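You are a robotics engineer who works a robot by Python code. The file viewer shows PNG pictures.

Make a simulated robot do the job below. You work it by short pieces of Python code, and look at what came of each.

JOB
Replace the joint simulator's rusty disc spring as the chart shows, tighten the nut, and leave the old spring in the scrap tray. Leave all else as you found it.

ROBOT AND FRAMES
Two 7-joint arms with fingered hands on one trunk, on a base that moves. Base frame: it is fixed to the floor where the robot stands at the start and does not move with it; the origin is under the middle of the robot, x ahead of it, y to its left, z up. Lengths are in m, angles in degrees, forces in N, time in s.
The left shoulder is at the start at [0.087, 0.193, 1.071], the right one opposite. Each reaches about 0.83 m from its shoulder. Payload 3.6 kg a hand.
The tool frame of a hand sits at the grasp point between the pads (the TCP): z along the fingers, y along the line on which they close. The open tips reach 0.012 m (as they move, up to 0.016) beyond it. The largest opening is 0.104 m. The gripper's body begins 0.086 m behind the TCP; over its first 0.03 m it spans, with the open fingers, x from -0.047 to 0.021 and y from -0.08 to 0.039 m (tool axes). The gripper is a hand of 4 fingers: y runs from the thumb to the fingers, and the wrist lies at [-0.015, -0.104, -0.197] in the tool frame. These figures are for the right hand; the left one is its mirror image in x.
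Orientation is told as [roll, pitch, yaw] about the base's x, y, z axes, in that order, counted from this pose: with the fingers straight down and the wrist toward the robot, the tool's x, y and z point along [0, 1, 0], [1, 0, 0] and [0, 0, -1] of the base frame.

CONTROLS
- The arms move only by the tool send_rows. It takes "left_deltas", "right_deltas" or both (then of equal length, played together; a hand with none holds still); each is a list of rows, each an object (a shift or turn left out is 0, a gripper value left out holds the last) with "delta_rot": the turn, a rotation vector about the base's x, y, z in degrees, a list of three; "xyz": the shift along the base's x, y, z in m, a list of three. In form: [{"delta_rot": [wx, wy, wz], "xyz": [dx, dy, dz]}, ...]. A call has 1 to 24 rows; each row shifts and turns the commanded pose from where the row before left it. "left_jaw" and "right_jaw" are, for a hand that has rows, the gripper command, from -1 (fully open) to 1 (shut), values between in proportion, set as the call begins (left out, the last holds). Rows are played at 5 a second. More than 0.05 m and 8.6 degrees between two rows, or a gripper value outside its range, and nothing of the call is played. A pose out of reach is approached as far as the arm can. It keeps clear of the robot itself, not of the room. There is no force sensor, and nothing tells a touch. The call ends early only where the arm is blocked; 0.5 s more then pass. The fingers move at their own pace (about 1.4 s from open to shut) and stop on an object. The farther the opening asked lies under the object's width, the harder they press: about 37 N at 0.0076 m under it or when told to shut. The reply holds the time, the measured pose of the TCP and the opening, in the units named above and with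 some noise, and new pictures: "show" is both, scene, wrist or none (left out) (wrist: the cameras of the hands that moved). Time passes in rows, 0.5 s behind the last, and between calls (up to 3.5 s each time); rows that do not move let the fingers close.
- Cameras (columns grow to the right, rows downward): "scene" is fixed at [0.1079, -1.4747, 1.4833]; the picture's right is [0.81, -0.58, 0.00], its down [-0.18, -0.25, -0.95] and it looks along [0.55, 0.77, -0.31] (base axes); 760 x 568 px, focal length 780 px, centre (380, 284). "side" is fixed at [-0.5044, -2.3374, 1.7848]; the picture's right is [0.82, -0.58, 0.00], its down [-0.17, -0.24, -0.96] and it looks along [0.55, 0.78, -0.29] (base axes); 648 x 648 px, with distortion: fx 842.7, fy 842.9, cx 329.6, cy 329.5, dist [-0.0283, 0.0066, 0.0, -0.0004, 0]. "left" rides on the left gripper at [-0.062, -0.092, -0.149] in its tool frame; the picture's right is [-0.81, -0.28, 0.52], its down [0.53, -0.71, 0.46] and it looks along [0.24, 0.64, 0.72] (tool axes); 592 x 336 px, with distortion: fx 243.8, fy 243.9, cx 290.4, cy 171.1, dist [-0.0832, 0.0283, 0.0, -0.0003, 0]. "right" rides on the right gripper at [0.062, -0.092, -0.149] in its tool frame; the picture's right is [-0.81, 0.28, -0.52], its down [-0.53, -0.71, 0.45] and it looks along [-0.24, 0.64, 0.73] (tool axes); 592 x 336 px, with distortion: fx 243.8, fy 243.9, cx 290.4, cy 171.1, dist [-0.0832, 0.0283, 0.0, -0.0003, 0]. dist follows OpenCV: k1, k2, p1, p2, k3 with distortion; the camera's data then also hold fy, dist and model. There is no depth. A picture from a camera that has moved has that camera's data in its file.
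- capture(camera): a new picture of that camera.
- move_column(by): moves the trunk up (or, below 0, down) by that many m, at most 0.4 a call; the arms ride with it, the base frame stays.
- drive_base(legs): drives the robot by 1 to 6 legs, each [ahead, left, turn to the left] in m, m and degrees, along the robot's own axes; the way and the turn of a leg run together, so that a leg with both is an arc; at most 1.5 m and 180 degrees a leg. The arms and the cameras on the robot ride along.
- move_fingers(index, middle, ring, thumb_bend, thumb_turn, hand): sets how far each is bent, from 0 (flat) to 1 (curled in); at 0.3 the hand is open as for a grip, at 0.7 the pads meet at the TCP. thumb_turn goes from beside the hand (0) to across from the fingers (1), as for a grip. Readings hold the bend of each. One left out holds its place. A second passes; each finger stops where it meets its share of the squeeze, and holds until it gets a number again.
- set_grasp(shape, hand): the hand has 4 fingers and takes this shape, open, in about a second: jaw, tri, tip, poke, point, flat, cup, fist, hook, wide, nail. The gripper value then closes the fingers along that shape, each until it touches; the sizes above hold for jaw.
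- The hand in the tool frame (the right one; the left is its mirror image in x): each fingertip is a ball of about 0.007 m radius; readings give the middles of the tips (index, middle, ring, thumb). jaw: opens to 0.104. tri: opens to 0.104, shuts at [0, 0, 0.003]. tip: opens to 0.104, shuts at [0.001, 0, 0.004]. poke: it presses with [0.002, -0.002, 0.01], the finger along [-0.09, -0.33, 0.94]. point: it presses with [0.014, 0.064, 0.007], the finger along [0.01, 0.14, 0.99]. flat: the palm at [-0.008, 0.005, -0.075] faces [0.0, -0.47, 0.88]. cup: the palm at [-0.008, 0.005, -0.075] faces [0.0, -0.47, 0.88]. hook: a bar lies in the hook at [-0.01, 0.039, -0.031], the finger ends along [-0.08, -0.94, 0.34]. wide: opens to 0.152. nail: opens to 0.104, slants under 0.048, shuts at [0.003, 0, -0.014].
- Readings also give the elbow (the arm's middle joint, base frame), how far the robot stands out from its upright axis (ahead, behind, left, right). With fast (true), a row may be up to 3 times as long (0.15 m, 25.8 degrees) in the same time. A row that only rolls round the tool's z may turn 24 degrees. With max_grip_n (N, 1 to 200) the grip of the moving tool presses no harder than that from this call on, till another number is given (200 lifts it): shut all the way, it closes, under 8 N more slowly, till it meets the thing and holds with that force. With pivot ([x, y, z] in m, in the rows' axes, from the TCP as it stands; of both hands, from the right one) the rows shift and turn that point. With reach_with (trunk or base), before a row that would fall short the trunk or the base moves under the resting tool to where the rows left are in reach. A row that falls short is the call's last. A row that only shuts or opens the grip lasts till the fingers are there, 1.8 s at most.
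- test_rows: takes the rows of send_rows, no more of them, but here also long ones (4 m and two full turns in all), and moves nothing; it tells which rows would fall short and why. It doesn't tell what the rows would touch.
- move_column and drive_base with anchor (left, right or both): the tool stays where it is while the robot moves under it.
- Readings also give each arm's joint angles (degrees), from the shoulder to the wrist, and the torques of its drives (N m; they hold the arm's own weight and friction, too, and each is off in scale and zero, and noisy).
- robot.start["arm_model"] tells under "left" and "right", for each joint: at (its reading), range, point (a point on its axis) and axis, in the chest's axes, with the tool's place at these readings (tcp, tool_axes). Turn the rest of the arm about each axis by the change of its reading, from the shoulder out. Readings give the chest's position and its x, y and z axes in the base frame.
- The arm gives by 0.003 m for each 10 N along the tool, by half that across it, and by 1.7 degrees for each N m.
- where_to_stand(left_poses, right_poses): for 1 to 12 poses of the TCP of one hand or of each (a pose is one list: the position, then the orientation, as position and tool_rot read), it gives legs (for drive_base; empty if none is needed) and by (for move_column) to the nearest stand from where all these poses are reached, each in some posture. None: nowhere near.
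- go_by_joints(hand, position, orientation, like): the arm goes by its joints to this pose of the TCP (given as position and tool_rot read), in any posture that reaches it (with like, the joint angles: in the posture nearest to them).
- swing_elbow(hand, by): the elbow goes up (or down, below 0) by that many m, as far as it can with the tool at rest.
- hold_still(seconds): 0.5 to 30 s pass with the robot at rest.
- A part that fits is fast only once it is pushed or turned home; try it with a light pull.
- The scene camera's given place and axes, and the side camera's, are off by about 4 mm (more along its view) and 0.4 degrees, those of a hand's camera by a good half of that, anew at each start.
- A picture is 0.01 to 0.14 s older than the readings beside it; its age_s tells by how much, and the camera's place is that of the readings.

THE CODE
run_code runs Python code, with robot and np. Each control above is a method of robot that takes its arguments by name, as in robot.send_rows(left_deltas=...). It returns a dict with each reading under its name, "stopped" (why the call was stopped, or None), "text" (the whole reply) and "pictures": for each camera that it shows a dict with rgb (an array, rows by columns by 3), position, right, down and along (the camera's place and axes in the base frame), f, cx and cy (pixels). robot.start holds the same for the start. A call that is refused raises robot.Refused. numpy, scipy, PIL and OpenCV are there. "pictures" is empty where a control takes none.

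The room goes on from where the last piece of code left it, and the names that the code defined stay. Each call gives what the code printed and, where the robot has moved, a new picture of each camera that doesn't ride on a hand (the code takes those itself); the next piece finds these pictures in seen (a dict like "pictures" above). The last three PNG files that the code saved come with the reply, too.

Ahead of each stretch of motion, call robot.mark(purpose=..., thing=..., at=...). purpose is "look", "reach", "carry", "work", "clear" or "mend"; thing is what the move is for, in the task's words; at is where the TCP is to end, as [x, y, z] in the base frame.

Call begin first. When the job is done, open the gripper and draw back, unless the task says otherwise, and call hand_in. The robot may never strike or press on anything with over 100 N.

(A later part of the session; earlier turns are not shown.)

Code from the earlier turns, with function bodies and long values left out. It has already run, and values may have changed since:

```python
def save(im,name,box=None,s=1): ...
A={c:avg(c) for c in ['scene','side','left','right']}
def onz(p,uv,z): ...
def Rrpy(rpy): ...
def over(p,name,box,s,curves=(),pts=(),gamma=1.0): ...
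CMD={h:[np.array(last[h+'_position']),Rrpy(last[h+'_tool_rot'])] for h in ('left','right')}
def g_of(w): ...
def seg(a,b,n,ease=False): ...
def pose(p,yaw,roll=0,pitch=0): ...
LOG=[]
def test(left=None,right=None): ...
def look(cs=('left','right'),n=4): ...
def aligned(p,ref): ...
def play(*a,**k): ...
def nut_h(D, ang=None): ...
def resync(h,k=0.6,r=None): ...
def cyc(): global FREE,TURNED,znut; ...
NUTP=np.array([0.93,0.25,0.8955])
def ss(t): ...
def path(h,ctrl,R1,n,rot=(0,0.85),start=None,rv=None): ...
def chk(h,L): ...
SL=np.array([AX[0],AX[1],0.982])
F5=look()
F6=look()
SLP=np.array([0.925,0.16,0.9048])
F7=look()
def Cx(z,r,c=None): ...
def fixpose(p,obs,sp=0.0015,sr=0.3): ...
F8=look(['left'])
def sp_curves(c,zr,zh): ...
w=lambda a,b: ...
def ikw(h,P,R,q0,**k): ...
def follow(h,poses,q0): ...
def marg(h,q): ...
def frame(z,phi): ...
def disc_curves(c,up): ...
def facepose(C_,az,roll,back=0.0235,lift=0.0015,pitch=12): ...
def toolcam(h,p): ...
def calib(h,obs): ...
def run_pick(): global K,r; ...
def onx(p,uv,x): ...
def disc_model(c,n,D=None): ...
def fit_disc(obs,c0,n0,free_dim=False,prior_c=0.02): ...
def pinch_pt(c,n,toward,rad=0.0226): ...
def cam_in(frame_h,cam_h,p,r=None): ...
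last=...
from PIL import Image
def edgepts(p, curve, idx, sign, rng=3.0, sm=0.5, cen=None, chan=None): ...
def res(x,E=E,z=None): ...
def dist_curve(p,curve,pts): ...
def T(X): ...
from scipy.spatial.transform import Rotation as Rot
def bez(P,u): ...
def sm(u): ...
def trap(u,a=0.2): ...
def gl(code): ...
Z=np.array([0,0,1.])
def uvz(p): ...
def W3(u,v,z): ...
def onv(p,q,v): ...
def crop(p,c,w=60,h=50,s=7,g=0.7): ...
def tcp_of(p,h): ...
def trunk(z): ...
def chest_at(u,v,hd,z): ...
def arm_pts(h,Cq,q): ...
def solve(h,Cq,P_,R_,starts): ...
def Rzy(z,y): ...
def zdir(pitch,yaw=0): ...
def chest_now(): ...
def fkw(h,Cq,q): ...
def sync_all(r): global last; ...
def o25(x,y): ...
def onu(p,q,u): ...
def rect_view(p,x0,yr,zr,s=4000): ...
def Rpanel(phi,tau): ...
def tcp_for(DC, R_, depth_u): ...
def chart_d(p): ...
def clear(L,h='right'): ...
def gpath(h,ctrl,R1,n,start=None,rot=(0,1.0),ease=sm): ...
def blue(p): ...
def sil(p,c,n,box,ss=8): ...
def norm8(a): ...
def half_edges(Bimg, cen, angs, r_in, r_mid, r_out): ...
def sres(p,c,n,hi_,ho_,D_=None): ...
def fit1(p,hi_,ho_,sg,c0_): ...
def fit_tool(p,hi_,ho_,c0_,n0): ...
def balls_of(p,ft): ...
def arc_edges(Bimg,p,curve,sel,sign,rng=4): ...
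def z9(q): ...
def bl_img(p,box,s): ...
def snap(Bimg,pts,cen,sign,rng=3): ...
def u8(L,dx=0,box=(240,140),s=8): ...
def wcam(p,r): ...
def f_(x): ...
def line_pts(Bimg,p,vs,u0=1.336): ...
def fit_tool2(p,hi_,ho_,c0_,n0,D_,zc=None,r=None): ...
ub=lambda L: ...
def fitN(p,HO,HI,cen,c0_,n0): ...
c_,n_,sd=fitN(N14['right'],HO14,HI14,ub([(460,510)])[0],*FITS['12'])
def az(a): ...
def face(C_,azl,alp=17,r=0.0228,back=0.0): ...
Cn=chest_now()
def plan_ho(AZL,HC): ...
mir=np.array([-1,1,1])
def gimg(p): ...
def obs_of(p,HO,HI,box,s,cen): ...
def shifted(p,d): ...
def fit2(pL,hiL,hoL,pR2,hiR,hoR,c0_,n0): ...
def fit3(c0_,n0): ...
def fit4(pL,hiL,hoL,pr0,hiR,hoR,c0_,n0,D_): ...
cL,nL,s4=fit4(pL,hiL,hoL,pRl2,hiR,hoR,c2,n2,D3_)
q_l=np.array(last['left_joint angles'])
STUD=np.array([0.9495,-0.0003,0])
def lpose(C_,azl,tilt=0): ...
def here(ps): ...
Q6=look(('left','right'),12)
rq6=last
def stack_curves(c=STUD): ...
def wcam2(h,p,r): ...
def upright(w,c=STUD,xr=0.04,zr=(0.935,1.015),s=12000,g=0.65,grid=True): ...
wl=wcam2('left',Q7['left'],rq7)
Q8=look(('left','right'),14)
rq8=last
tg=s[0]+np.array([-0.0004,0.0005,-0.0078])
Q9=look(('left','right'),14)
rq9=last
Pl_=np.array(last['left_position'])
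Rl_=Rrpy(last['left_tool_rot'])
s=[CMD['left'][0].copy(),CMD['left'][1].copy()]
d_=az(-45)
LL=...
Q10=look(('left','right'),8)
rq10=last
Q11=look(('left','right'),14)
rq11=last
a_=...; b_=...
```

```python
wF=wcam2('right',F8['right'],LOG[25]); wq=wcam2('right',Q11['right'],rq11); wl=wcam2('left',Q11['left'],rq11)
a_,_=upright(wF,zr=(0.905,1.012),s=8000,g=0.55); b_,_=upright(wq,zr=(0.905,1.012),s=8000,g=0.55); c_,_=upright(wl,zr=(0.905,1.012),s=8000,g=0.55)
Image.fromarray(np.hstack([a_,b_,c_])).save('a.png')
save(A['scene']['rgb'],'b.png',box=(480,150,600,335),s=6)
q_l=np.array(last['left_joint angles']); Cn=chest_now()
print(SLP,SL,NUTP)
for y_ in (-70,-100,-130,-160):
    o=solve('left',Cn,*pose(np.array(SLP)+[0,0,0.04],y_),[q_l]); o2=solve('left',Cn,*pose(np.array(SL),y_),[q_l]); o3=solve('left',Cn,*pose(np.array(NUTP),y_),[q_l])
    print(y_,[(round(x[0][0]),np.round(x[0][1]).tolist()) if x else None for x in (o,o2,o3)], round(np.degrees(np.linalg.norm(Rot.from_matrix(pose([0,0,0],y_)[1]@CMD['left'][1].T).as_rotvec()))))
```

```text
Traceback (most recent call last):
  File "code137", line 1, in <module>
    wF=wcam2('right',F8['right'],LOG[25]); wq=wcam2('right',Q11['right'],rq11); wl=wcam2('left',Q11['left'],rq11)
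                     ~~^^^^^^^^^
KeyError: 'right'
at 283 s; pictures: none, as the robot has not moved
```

```python
for nm in ['D0','D1','D2','D3','E1','E2','F1','F2','F3','F4','F5','F6','F7','F7b','F8','G2','G3']:
    d_=globals()[nm]; print(nm,{k:np.round(v['position'],3).tolist() for k,v in d_.items() if k in('left','right')})
for i in range(0,26): print(i,LOG[i]['clock'],LOG[i]['left_position'],LOG[i]['left_tool_rot'][2],LOG[i]['left_width'],LOG[i]['left_fingertips'][3],LOG[i]['left_joint torques'][6])
wq=wcam2('right',Q11['right'],rq11); wl=wcam2('left',Q11['left'],rq11)
nm='F7' if 'right' in F7 else 'F6'
wF=wcam2('right',globals()[nm]['right'],LOG[24 if nm=='F7' else 23])
a_,_=upright(wF,zr=(0.905,1.012),s=8000,g=0.55); b_,_=upright(wq,zr=(0.905,1.012),s=8000,g=0.55); c_,_=upright(wl,zr=(0.905,1.012),s=8000,g=0.55)
Image.fromarray(np.hstack([a_,b_,c_])).save('a.png')
save(A['scene']['rgb'],'b.png',box=(480,150,600,335),s=6)
q_l=np.array(last['left_joint angles']); Cn=chest_now()
print(SLP,SL,NUTP)
for y_ in (-70,-100,-130,-160):
    o=solve('left',Cn,*pose(np.array(SLP)+[0,0,0.04],y_),[q_l]); o2=solve('left',Cn,*pose(np.array(SL),y_),[q_l]); o3=solve('left',Cn,*pose(np.array(NUTP),y_),[q_l])
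    print(y_,[(round(x[0][0]),np.round(x[0][1]).tolist()) if x else None for x in (o,o2,o3)], round(np.degrees(np.linalg.norm(Rot.from_matrix(pose([0,0,0],y_)[1]@CMD['left'][1].T).as_rotvec()))))
```

```text
D0 {'left': [1.016, 0.09, 1.148], 'right': [0.798, -0.233, 1.158]}
D1 {'left': [1.016, 0.092, 1.147], 'right': [0.798, -0.234, 1.157]}
D2 {'left': [0.86, 0.064, 1.148], 'right': [0.798, -0.234, 1.157]}
D3 {'left': [0.995, -0.102, 1.148], 'right': [0.798, -0.232, 1.158]}
E1 {'left': [1.015, 0.089, 1.147], 'right': [0.798, -0.232, 1.158]}
E2 {'left': [0.996, -0.102, 1.149], 'right': [0.798, -0.232, 1.158]}
F1 {'left': [1.052, 0.046, 1.186], 'right': [0.798, -0.234, 1.158]}
F2 {'left': [0.841, 0.316, 1.045]}
F3 {'left': [0.84, 0.316, 1.075]}
F4 {'left': [0.862, 0.064, 1.132], 'right': [0.798, -0.234, 1.158]}
F5 {'left': [0.862, 0.064, 1.133], 'right': [0.798, -0.234, 1.158]}
F6 {'left': [0.859, 0.064, 1.194], 'right': [0.799, -0.233, 1.157]}
F7 {'left': [0.837, 0.225, 1.056], 'right': [0.797, -0.232, 1.159]}
F7b {'left': [0.837, 0.225, 1.056]}
F8 {'left': [0.835, 0.231, 1.096]}
G2 {'left': [0.835, 0.231, 1.096], 'right': [0.842, 0.026, 1.108]}
G3 {'left': [0.835, 0.231, 1.096], 'right': [0.841, 0.025, 1.173]}
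0 11.7 [0.9487, -0.0002, 1.0244] -160.0 0.0618 [0.0003, -0.0386, 0.0029] 0.03
1 12.8 [0.9503, -0.0002, 0.9985] -159.9 0.0618 [0.0003, -0.0386, 0.0029] 0.04
2 14.9 [0.951, 0.0006, 0.9978] -159.9 0.0245 [-0.0005, -0.022, 0.0031] -0.06
3 18.0 [0.9507, 0.0, 0.9979] -70.0 0.0229 [-0.007, -0.0223, 0.0023] 0.03
4 21.7 [0.9514, 0.0002, 0.9988] 80.2 0.0275 [-0.0009, -0.0246, 0.0033] -0.06
5 26.1 [0.9491, 0.0004, 0.998] -160.0 0.0542 [0.0, -0.0353, 0.0027] 0.02
6 31.2 [0.9505, 0.0001, 1.0014] 80.1 0.0266 [0.0012, -0.0235, 0.0031] 0.07
7 35.9 [0.95, 0.001, 1.0001] 170.0 0.0541 [0.0002, -0.0353, 0.0028] -0.03
8 41.2 [0.9502, 0.0001, 1.0032] 80.4 0.0285 [0.001, -0.0245, 0.0029] -0.06
9 45.9 [0.9504, -0.0005, 1.0034] 169.8 0.0538 [-0.0001, -0.0346, 0.0028] 0.04
10 51.5 [0.9496, 0.0008, 1.0063] 80.5 0.0285 [-0.0023, -0.0236, 0.0028] -0.06
11 56.2 [0.9496, -0.0001, 1.0023] 170.0 0.0538 [0.0, -0.0351, 0.0028] -0.02
12 61.8 [0.9509, -0.0006, 1.0051] 80.2 0.028 [0.0014, -0.0236, 0.0027] 0.08
13 67.0 [0.951, -0.0004, 1.005] 170.4 0.053 [0.0, -0.036, 0.0024] 0.03
14 72.3 [0.9508, -0.0004, 1.0067] 80.2 0.0286 [0.0021, -0.0232, 0.0018] 0.01
15 77.0 [0.9495, -0.0005, 1.0057] 170.3 0.054 [-0.0004, -0.0349, 0.0032] -0.03
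16 82.3 [0.9502, 0.0003, 1.0092] 80.4 0.0283 [0.0001, -0.0227, 0.0038] -0.02
17 87.5 [0.9502, -0.0001, 1.0075] 170.5 0.0533 [-0.0004, -0.0347, 0.003] 0.02
18 90.2 [0.9509, 0.0006, 1.0356] 170.5 0.0281 [0.0001, -0.0243, 0.0025] 0.0
19 95.1 [0.9287, 0.2495, 0.8943] -69.9 0.0286 [0.0001, -0.0243, 0.0025] -0.01
20 97.3 [0.9284, 0.2506, 0.9252] -69.8 0.0622 [0.0001, -0.0388, 0.0035] 0.03
21 101.8 [0.951, -0.0006, 0.9829] -69.9 0.0622 [0.0001, -0.0388, 0.0035] 0.03
22 103.3 [0.9512, 0.0005, 0.982] -69.9 0.0361 [0.0001, -0.0274, 0.0033] 0.0
23 105.8 [0.949, -0.0014, 1.0431] -69.9 0.0334 [0.0001, -0.0274, 0.0033] 0.05
24 109.4 [0.9253, 0.1596, 0.9052] -69.9 0.0324 [0.0006, -0.0257, 0.0023] -0.02
25 111.9 [0.9242, 0.1663, 0.9445] -69.9 0.0665 [0.0006, -0.0404, 0.0035] -0.02
[0.925  0.16   0.9048] [ 0.9498 -0.0005  0.982 ] [0.93   0.25   0.8955]
-70 [(29, [109.0, 62.0, -97.0, 115.0, 91.0, -44.0, -13.0]), (42, [107.0, 34.0, -86.0, 102.0, 80.0, -54.0, 7.0]), (36, [109.0, 71.0, -106.0, 108.0, 105.0, -38.0, -38.0])] 164
-100 [(36, [120.0, 54.0, -111.0, 101.0, 124.0, -51.0, -62.0]), (45, [117.0, 29.0, -100.0, 87.0, 119.0, -52.0, -45.0]), (30, [118.0, 62.0, -117.0, 94.0, 131.0, -53.0, -81.0])] 141
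-130 [(25, [124.0, 42.0, -119.0, 88.0, 139.0, -68.0, -96.0]), (25, [120.0, 18.0, -107.0, 69.0, 139.0, -70.0, -84.0]), (22, [122.0, 49.0, -125.0, 82.0, 140.0, -70.0, -110.0])] 119
-160 [(22, [127.0, 31.0, -125.0, 78.0, 142.0, -82.0, -122.0]), (19, [121.0, 5.0, -114.0, 49.0, 145.0, -92.0, -115.0]), (15, [124.0, 38.0, -132.0, 75.0, 140.0, -82.0, -134.0])] 100
at 283 s; pictures: a.png, b.png
```

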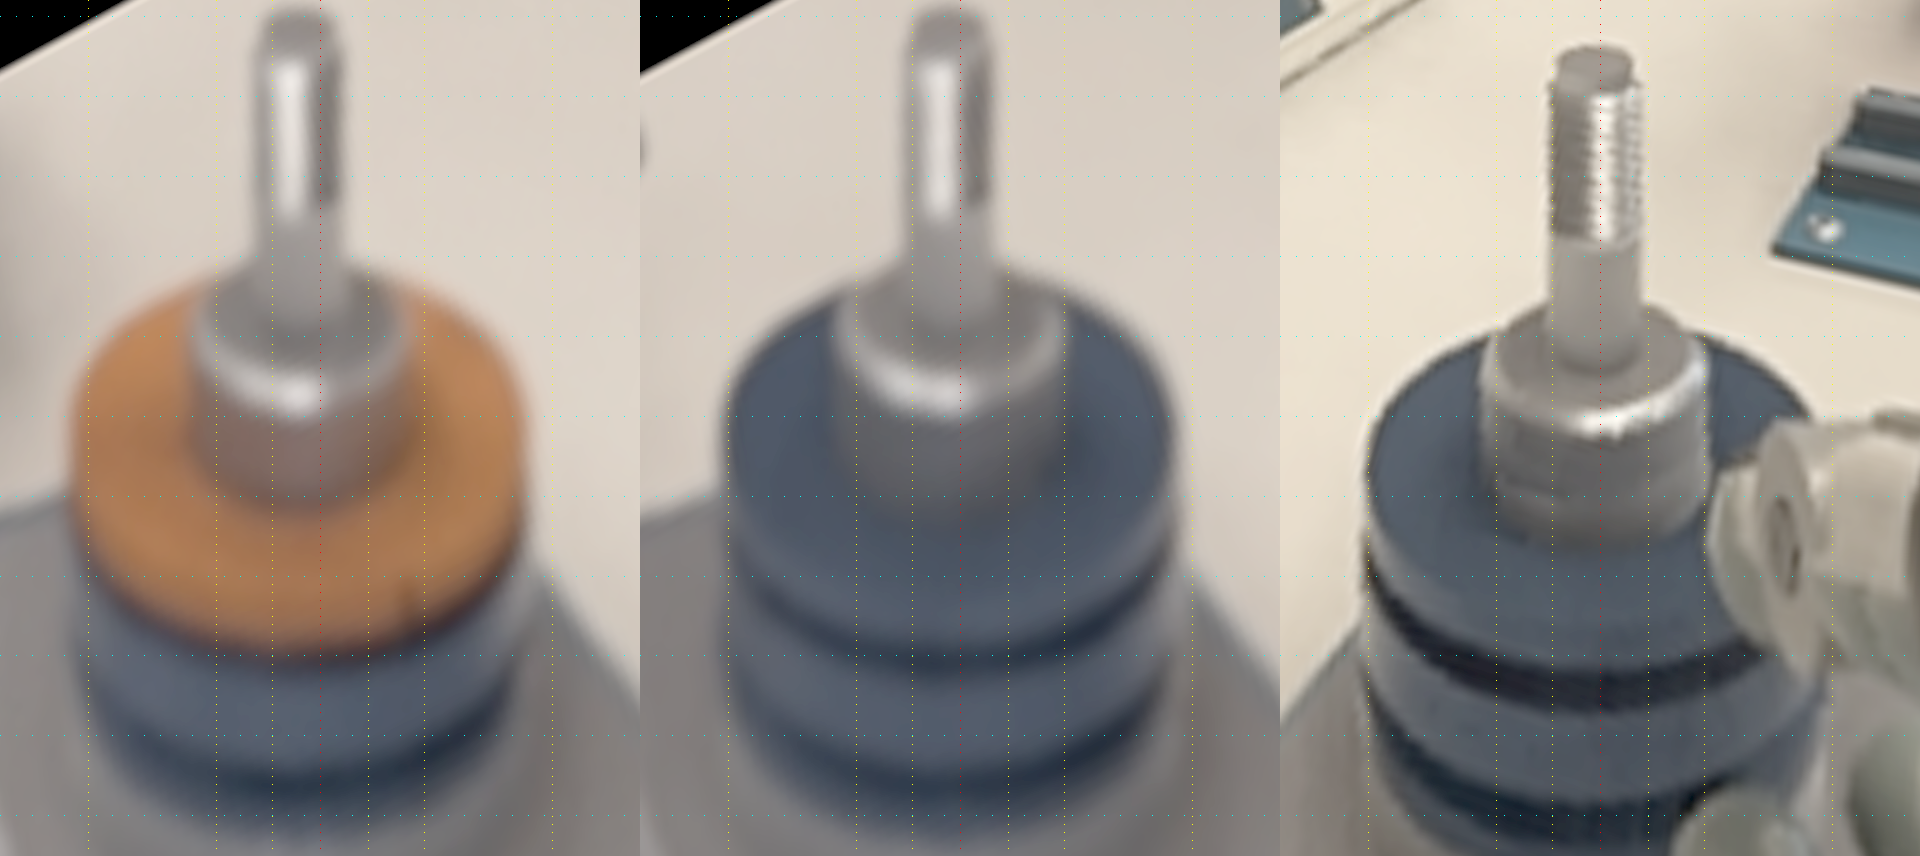

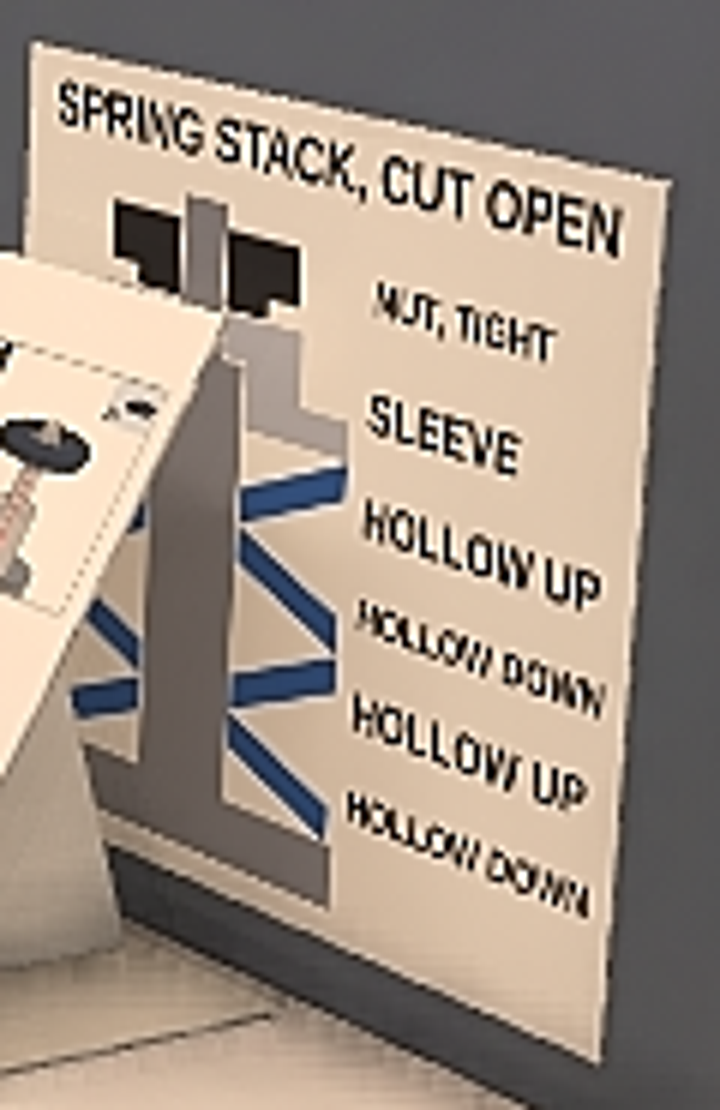

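```python
w6=wcam2('right',Q6['right'],rq6)
print('sleeve top by right cam',onz(w6,o25(309,84),0.9065))
YS=-115
T1=pose(np.array([0.925,0.160,0.940]),YS); s=CMD['left']
LL=gpath('left',[s[0]+[-0.01,0.02,0.075],np.array([0.925,0.16,1.04]),T1[0]],T1[1],19,rot=(0,0.95),ease=lambda u:0.6*sm(u)+0.4*(1-(1-u)**2))
chk('left',LL)
HP3={'idx':([0.008,0.040,0.002],0.009),'mid':([-0.008,0.040,0.002],0.009),'pip':([0,0.052,-0.035],0.02),'th':([0,-0.039,0.003],0.009),'thip':([0,-0.045,-0.025],0.012),'mcp':([-0.012,0.028,-0.08],0.03),'cam':([0.062,-0.092,-0.149],0.028),'wrist':([-0.015,-0.104,-0.197],0.055)}
def d_stack(p):
    r=np.hypot(p[0]-0.9495,p[1]); u,v,z=uvz(p)
    a=np.hypot(max(0,r-0.006),max(0,z-1.0045)); b=np.hypot(max(0,r-0.03),max(0,z-0.968))
    c=np.linalg.norm([max(0,abs(u-0.941)-0.04),max(0,abs(v-0.124)-0.05),max(0,z-0.916)])
    return min(a,b,c,z-0.89)
q=q_l.copy()
for k,(p_,R_) in enumerate(LL):
    o=solve('left',Cn,p_,R_,[q]); q=o[0][1] if o else q
    if k%2==0: print(np.round(p_,3),min((round(d_stack(p_+R_@(np.array(c)*mir))-r,3),nm) for nm,(c,r) in HP3.items()),(round(o[0][0]),np.round(q).tolist()) if o else None)
t_=test(left=LL)
```

```text
sleeve top by right cam [0.92375258 0.16595325 0.9065    ]
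max step 0.0118 8.98 19
[0.911 0.047 0.979] (0.014, 'idx') (11, [128.0, 47.0, -124.0, 133.0, 43.0, -39.0, -113.0])
[0.91  0.059 0.998] (0.037, 'idx') (10, [133.0, 47.0, -123.0, 134.0, 56.0, -41.0, -110.0])
[0.911 0.076 1.013] (0.054, 'mid') (12, [138.0, 47.0, -121.0, 132.0, 74.0, -44.0, -106.0])
[0.913 0.098 1.02 ] (0.07, 'mid') (16, [141.0, 48.0, -119.0, 128.0, 91.0, -47.0, -104.0])
[0.917 0.12  1.017] (0.082, 'mid') (22, [140.0, 50.0, -119.0, 122.0, 104.0, -51.0, -100.0])
[0.92  0.139 1.005] (0.086, 'idx') (28, [138.0, 50.0, -119.0, 115.0, 115.0, -54.0, -96.0])
[0.923 0.152 0.985] (0.073, 'idx') (28, [134.0, 49.0, -119.0, 107.0, 123.0, -56.0, -91.0])
[0.925 0.158 0.964] (0.059, 'idx') (27, [130.0, 48.0, -120.0, 99.0, 132.0, -57.0, -86.0])
[0.925 0.16  0.947] (0.045, 'idx') (27, [126.0, 47.0, -120.0, 95.0, 136.0, -57.0, -83.0])
[0.925 0.16  0.94 ] (0.038, 'th') (27, [125.0, 47.0, -120.0, 94.0, 137.0, -57.0, -83.0])
every row is in reach
left fingertips at the last pose, as now bent (base frame): [[0.912, 0.153, 0.935], [0.929, 0.146, 0.935], [0.951, 0.156, 0.995], [0.931, 0.173, 0.936]]
at 283 s; pictures: scene, side
```

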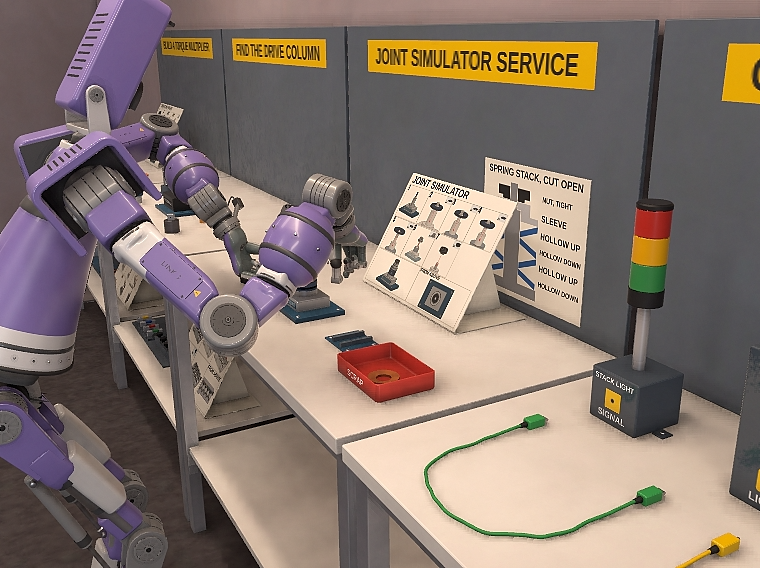

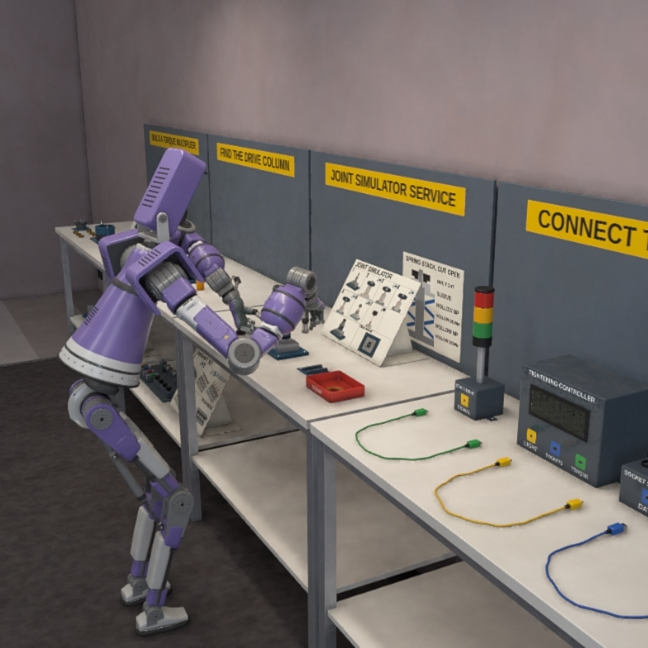

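```python
LL=gpath('left',[s[0]+[-0.01,0.02,0.07],np.array([0.925,0.16,1.0]),T1[0]],T1[1],20,rot=(0,1.0),ease=lambda u:0.6*sm(u)+0.4*(1-(1-u)**2))
chk('left',LL); print(min(min(d_stack(p_+R_@(np.array(c)*mir))-r for c,r in HP3.values()) for p_,R_ in LL))
robot.mark(purpose='reach',thing='sleeve',at=[0.925,0.16,0.9048])
play(left=LL,lj=g_of(0.062))
R1=look(('left','right'),12); rr1=last
def upr(h,p,r,c,zr,xr=0.04,s=10000,g=0.65): return upright(wcam2(h,p,r),c=np.array(c,float),xr=xr,zr=zr,s=s,g=g)
a_,e1=upr('left',R1['left'],rr1,[0.925,0.16,0],(0.855,0.935)); b_,e2=upr('right',R1['right'],rr1,[0.925,0.16,0],(0.855,0.935)); print(e1,e2)
Image.fromarray(np.hstack([a_,b_])).save('a.png')
a_,e1=upr('left',F7['left'],LOG[24],[0.925,0.16,0],(0.855,0.935)); b_,e2=upr('left',F8['left'],LOG[25],[0.925,0.16,0],(0.855,0.935)); print(e1,e2)
Image.fromarray(np.hstack([a_,b_])).save('b.png')
```

```text
max step 0.0113 8.11 20
0.013169958480644626
t 287.6 stopped None
left [0.9251, 0.1614, 0.9399] [-0.2, 0.1, -115.0] w 0.0602 | err mm [ 0.1  1.4 -0.1] deg [0.2 0.1 0. ]
   tips [[-0.0092, 0.0384, 0.0041], [0.0085, 0.0381, 0.0044], [0.0249, -0.0068, -0.0566], [0.0004, -0.0391, 0.0031]] bend [0.46, 0.46, 0.95, 0.47, 1.0]
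   q [124.7, 47.4, -118.8, 93.5, 136.0, -57.9, -82.7] tau [13.08, -0.97, 6.76, 0.31, 0.71, -0.15, 0.04] elb [0.7921, 0.4358, 1.2413]
[-0.98853078 -0.15101955  0.        ] [ 0.94943152 -0.31397418  0.        ]
[-0.58795392 -0.80889443  0.        ] [-0.62141315 -0.78348305  0.        ]
at 288 s; pictures: scene, side, a.png, b.png
```

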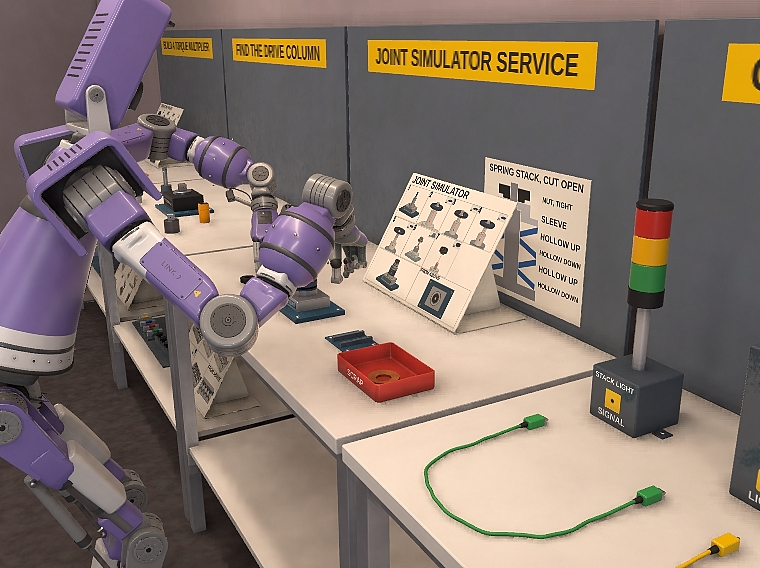

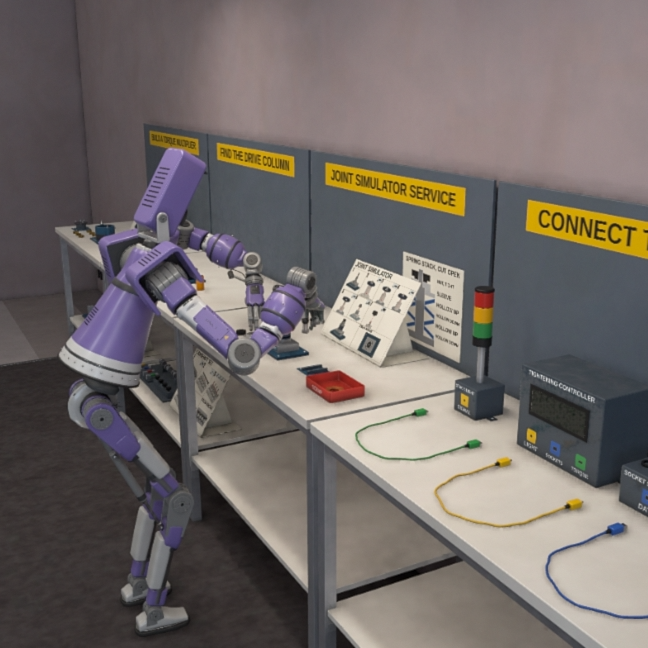

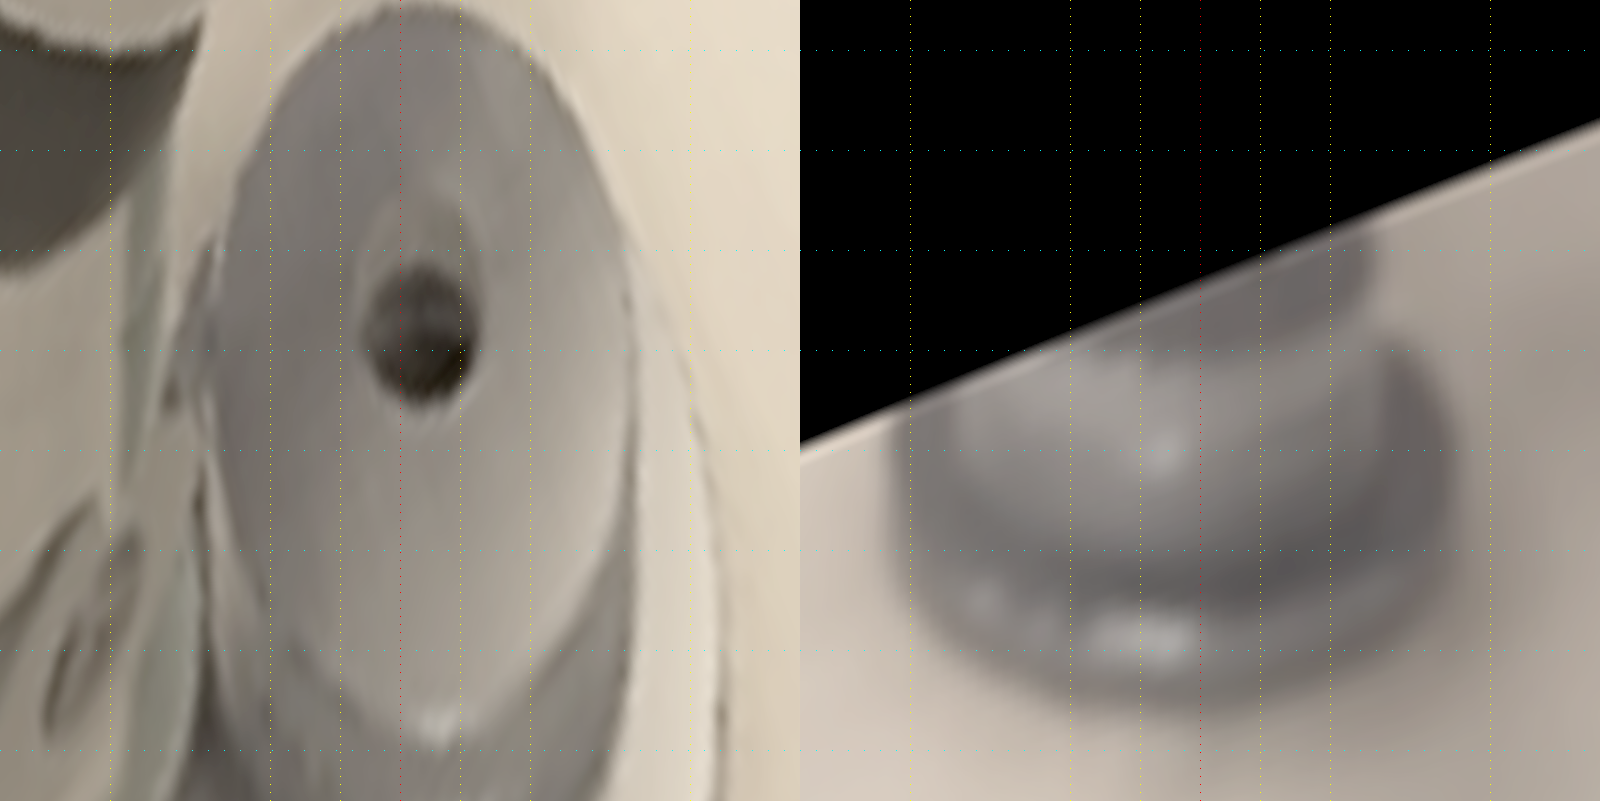

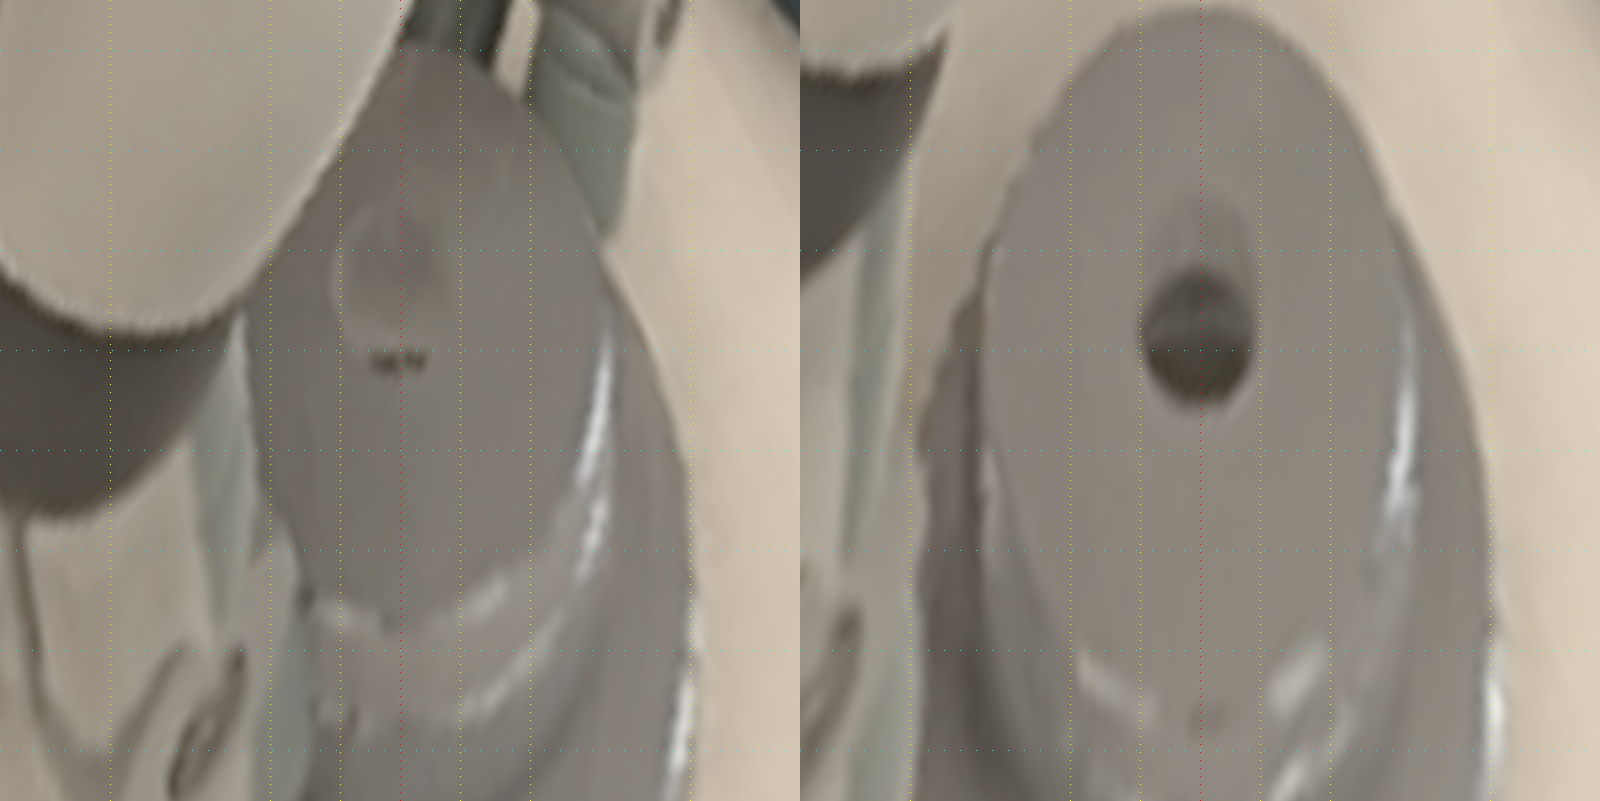

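```python
TG=pose(np.array([0.9232,0.1600,0.9048]),YS)
robot.mark(purpose='reach',thing='sleeve',at=[float(v) for v in TG[0]])
play(left=seg(CMD['left'],TG,5,True),lj=g_of(0.056))
play(left=[TG],lj=1,max_grip_n=15)
R2=look(('left',),8); rr2=last
if 0.028<last['left_width']<0.042:
    T2=pose(np.array([0.9498,-0.0005,1.046]),-70)
    LL=gpath('left',[TG[0]+[0,0,0.11],np.array([0.93,0.12,1.075]),np.array([0.9498,0.0,1.07]),T2[0]],T2[1],16,rot=(0.1,0.9))
    chk('left',LL); print([ (round(float(np.hypot(p_[0]-0.9495,p_[1])),3),round(float(p_[2]),3)) for p_,_ in LL])
    robot.mark(purpose='carry',thing='sleeve',at=[float(v) for v in T2[0]])
    play(left=LL)
    R3=look(('left','right'),14); rr3=last
    a_,e1=upr('left',R3['left'],rr3,STUD,(0.965,1.075),s=8000); b_,e2=upr('right',R3['right'],rr3,STUD,(0.965,1.075),s=8000); print(e1,e2)
    c_,_=upr('left',F6['left'],LOG[23],STUD,(0.965,1.075),s=8000)
    Image.fromarray(np.hstack([a_,b_,c_])).save('a.png')
    over(toolcam('left',R3['left']),'b.png',(260,150,400,300),7,gamma=0.7)
```

```text
t 289.1 stopped None
left [0.9235, 0.1617, 0.9043] [-0.1, 0.2, -115.1] w 0.0559 | err mm [ 0.3  1.7 -0.5] deg [ 0.2  0.  -0.1]
   tips [[-0.0085, 0.0352, 0.0042], [0.0082, 0.0347, 0.0038], [0.0254, -0.006, -0.055], [0.0002, -0.0361, 0.0034]] bend [0.49, 0.49, 0.95, 0.49, 1.0]
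   q [120.1, 46.3, -119.5, 91.8, 135.1, -54.6, -85.5] tau [13.19, -0.14, 6.89, 0.78, 0.72, -0.14, 0.03] elb [0.7944, 0.4347, 1.2218]
t 290.4 stopped None
left [0.9236, 0.1618, 0.9039] [-0.1, 0.2, -115.1] w 0.0369 | err mm [ 0.4  1.8 -0.9] deg [ 0.2  0.  -0.1]
   tips [[-0.0086, 0.0254, 0.0039], [0.0097, 0.0251, 0.0033], [0.0244, -0.0072, -0.057], [0.0008, -0.0256, 0.0032]] bend [0.56, 0.56, 0.96, 0.56, 1.0]
   q [120.0, 46.3, -119.5, 91.8, 135.1, -54.6, -85.5] tau [12.51, -0.14, 7.08, 0.5, 0.9, -0.16, -0.01] elb [0.7944, 0.4347, 1.2218]
max step 0.0259 4.39 16
[(0.162, 0.91), (0.162, 0.923), (0.16, 0.943), (0.156, 0.966), (0.148, 0.99), (0.135, 1.013), (0.118, 1.032), (0.096, 1.046), (0.073, 1.055), (0.05, 1.06), (0.03, 1.06), (0.015, 1.058), (0.005, 1.054), (0.001, 1.05), (0.0, 1.047), (0.001, 1.046)]
t 294.0 stopped None
left [0.9518, -0.0002, 1.0451] [0.0, -0.1, -69.9] w 0.0332 | err mm [ 2.   0.3 -0.9] deg [-0.1 -0.   0.1]
   tips [[-0.0087, 0.0242, 0.0036], [0.0091, 0.0239, 0.0042], [0.026, -0.0038, -0.0654], [0.0004, -0.0247, 0.0033]] bend [0.57, 0.57, 1.0, 0.57, 1.0]
   q [144.4, 27.4, -124.8, 102.0, 115.2, -30.1, -1.8] tau [13.85, 0.02, 7.96, -1.94, 0.3, 1.18, -0.02] elb [0.8043, 0.3439, 1.345]
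[-0.59816279 -0.80137462  0.        ] [ 0.83227068 -0.55436947  0.        ]
at 294 s; pictures: scene, side, a.png, b.png
```

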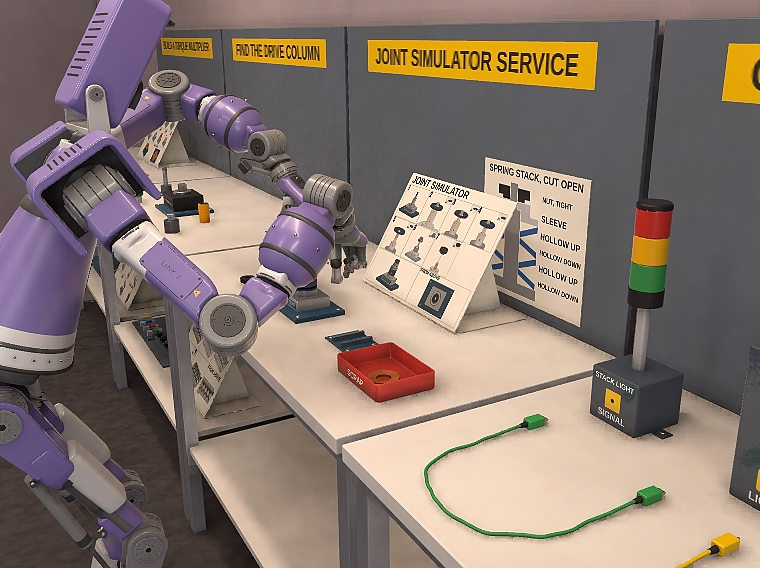

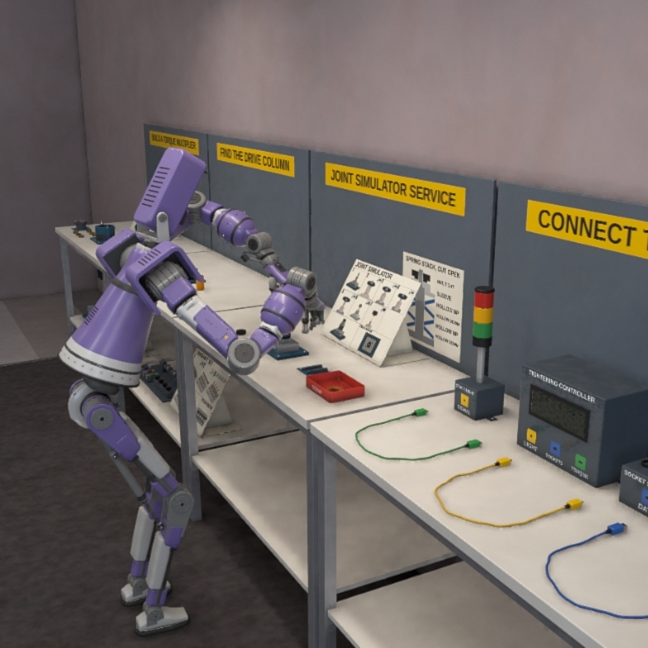

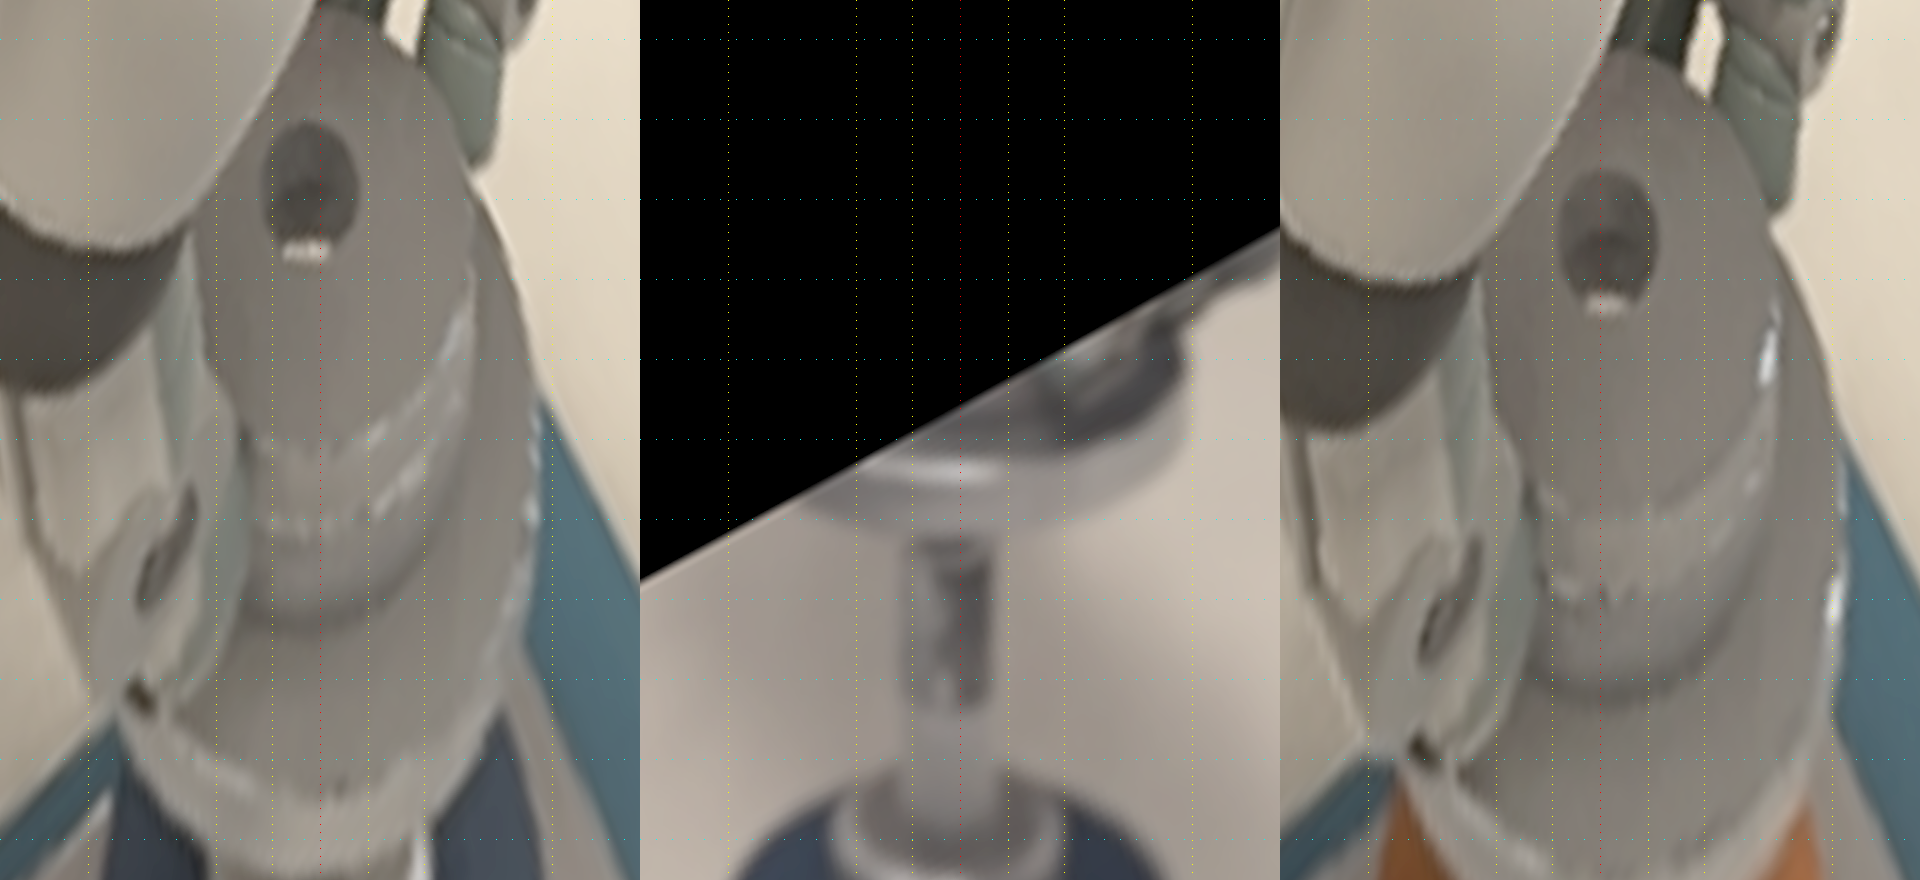

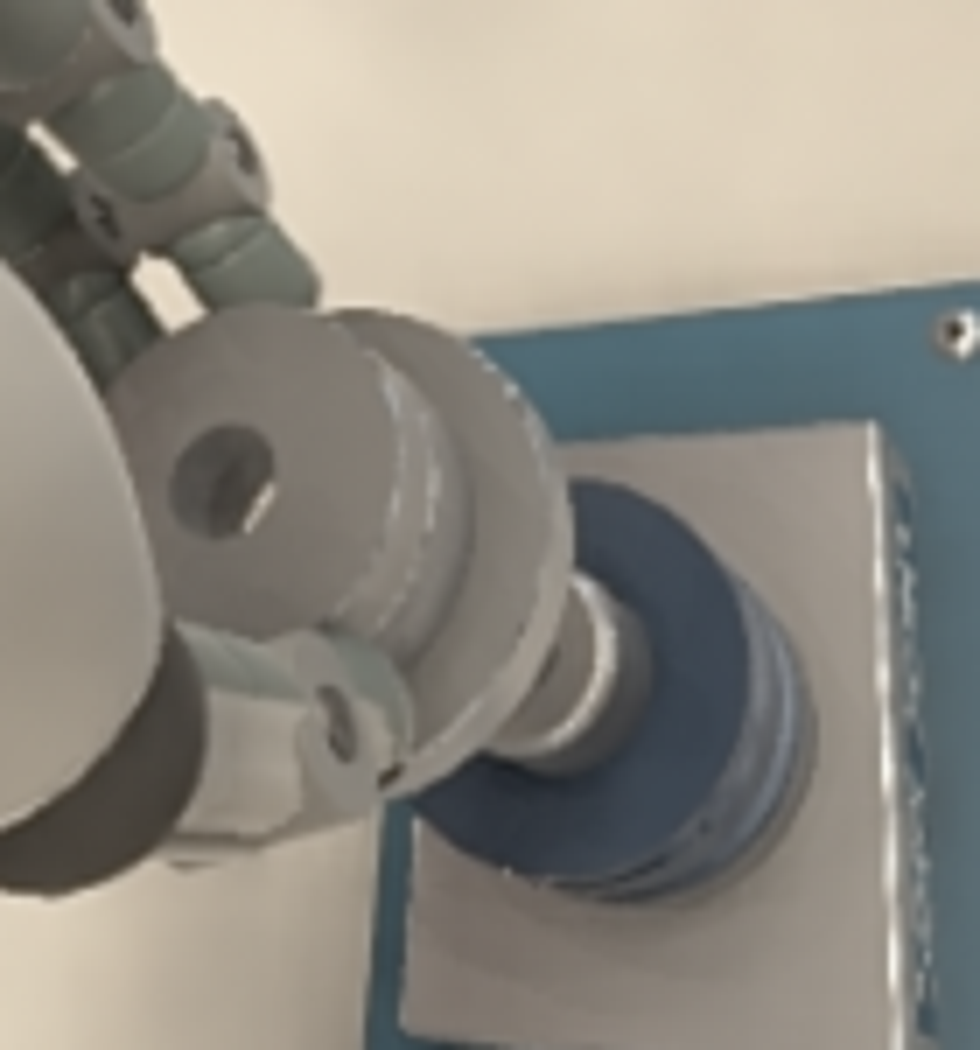

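```python
import inspect
S0=look(('left','right','scene'),4)
save(np.hstack([S0['left']['rgb'],S0['right']['rgb']]),'a.png',s=1.5)
print(last['left_position'],last['left_tool_rot'],last['left_width'])
for i in (21,22,23,24): print(i,LOG[i]['left_position'],LOG[i]['left_tool_rot'],LOG[i]['left_width'])
a=np.hstack([over(D['left'],None,(230,150,370,290),5,gamma=0.6) for D in (F5,F6,S0)])
Image.fromarray(a).save('b.png')
```

```text
[0.9518, -0.0002, 1.0451] [0.0, -0.1, -69.9] 0.0332
21 [0.951, -0.0006, 0.9829] [-0.1, -0.1, -69.9] 0.0622
22 [0.9512, 0.0005, 0.982] [-0.1, 0.0, -69.9] 0.0361
23 [0.949, -0.0014, 1.0431] [-0.2, 0.0, -69.9] 0.0334
24 [0.9253, 0.1596, 0.9052] [-0.1, -0.1, -69.9] 0.0324
at 294 s; pictures: a.png
```

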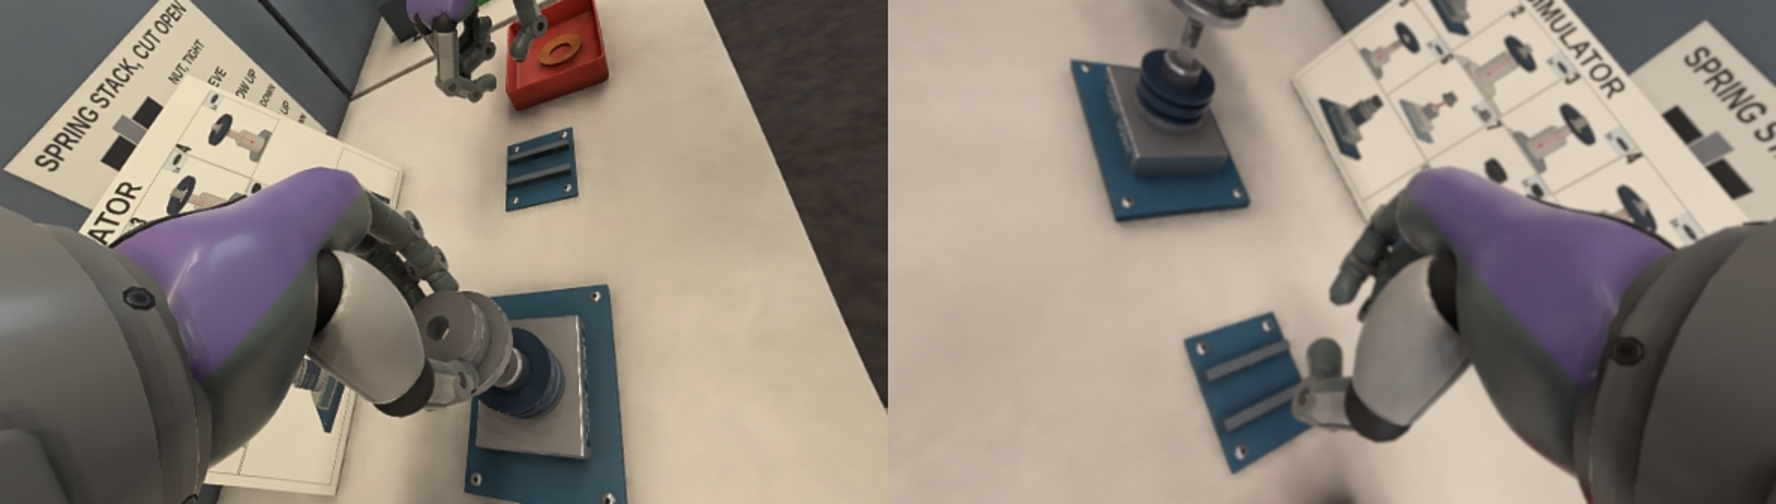

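View b.png

```text
The path b.png is not an absolute path, it should start with `/`. Maybe you meant /b.png?
```

```python
import os; print(os.getcwd())
a=np.hstack([over(D['left'],None,(260,180,380,290),5,gamma=0.6) for D in (F5,F6,S0)])
Image.fromarray(a).save('b.png')
a=np.hstack([over(D['right'],None,(150,0,270,100),5,gamma=0.6) for D in (F5,F6,S0)])
Image.fromarray(a).save('c.png')
```

```text
/workdir/runs/start0
at 294 s; pictures: b.png, c.png
```

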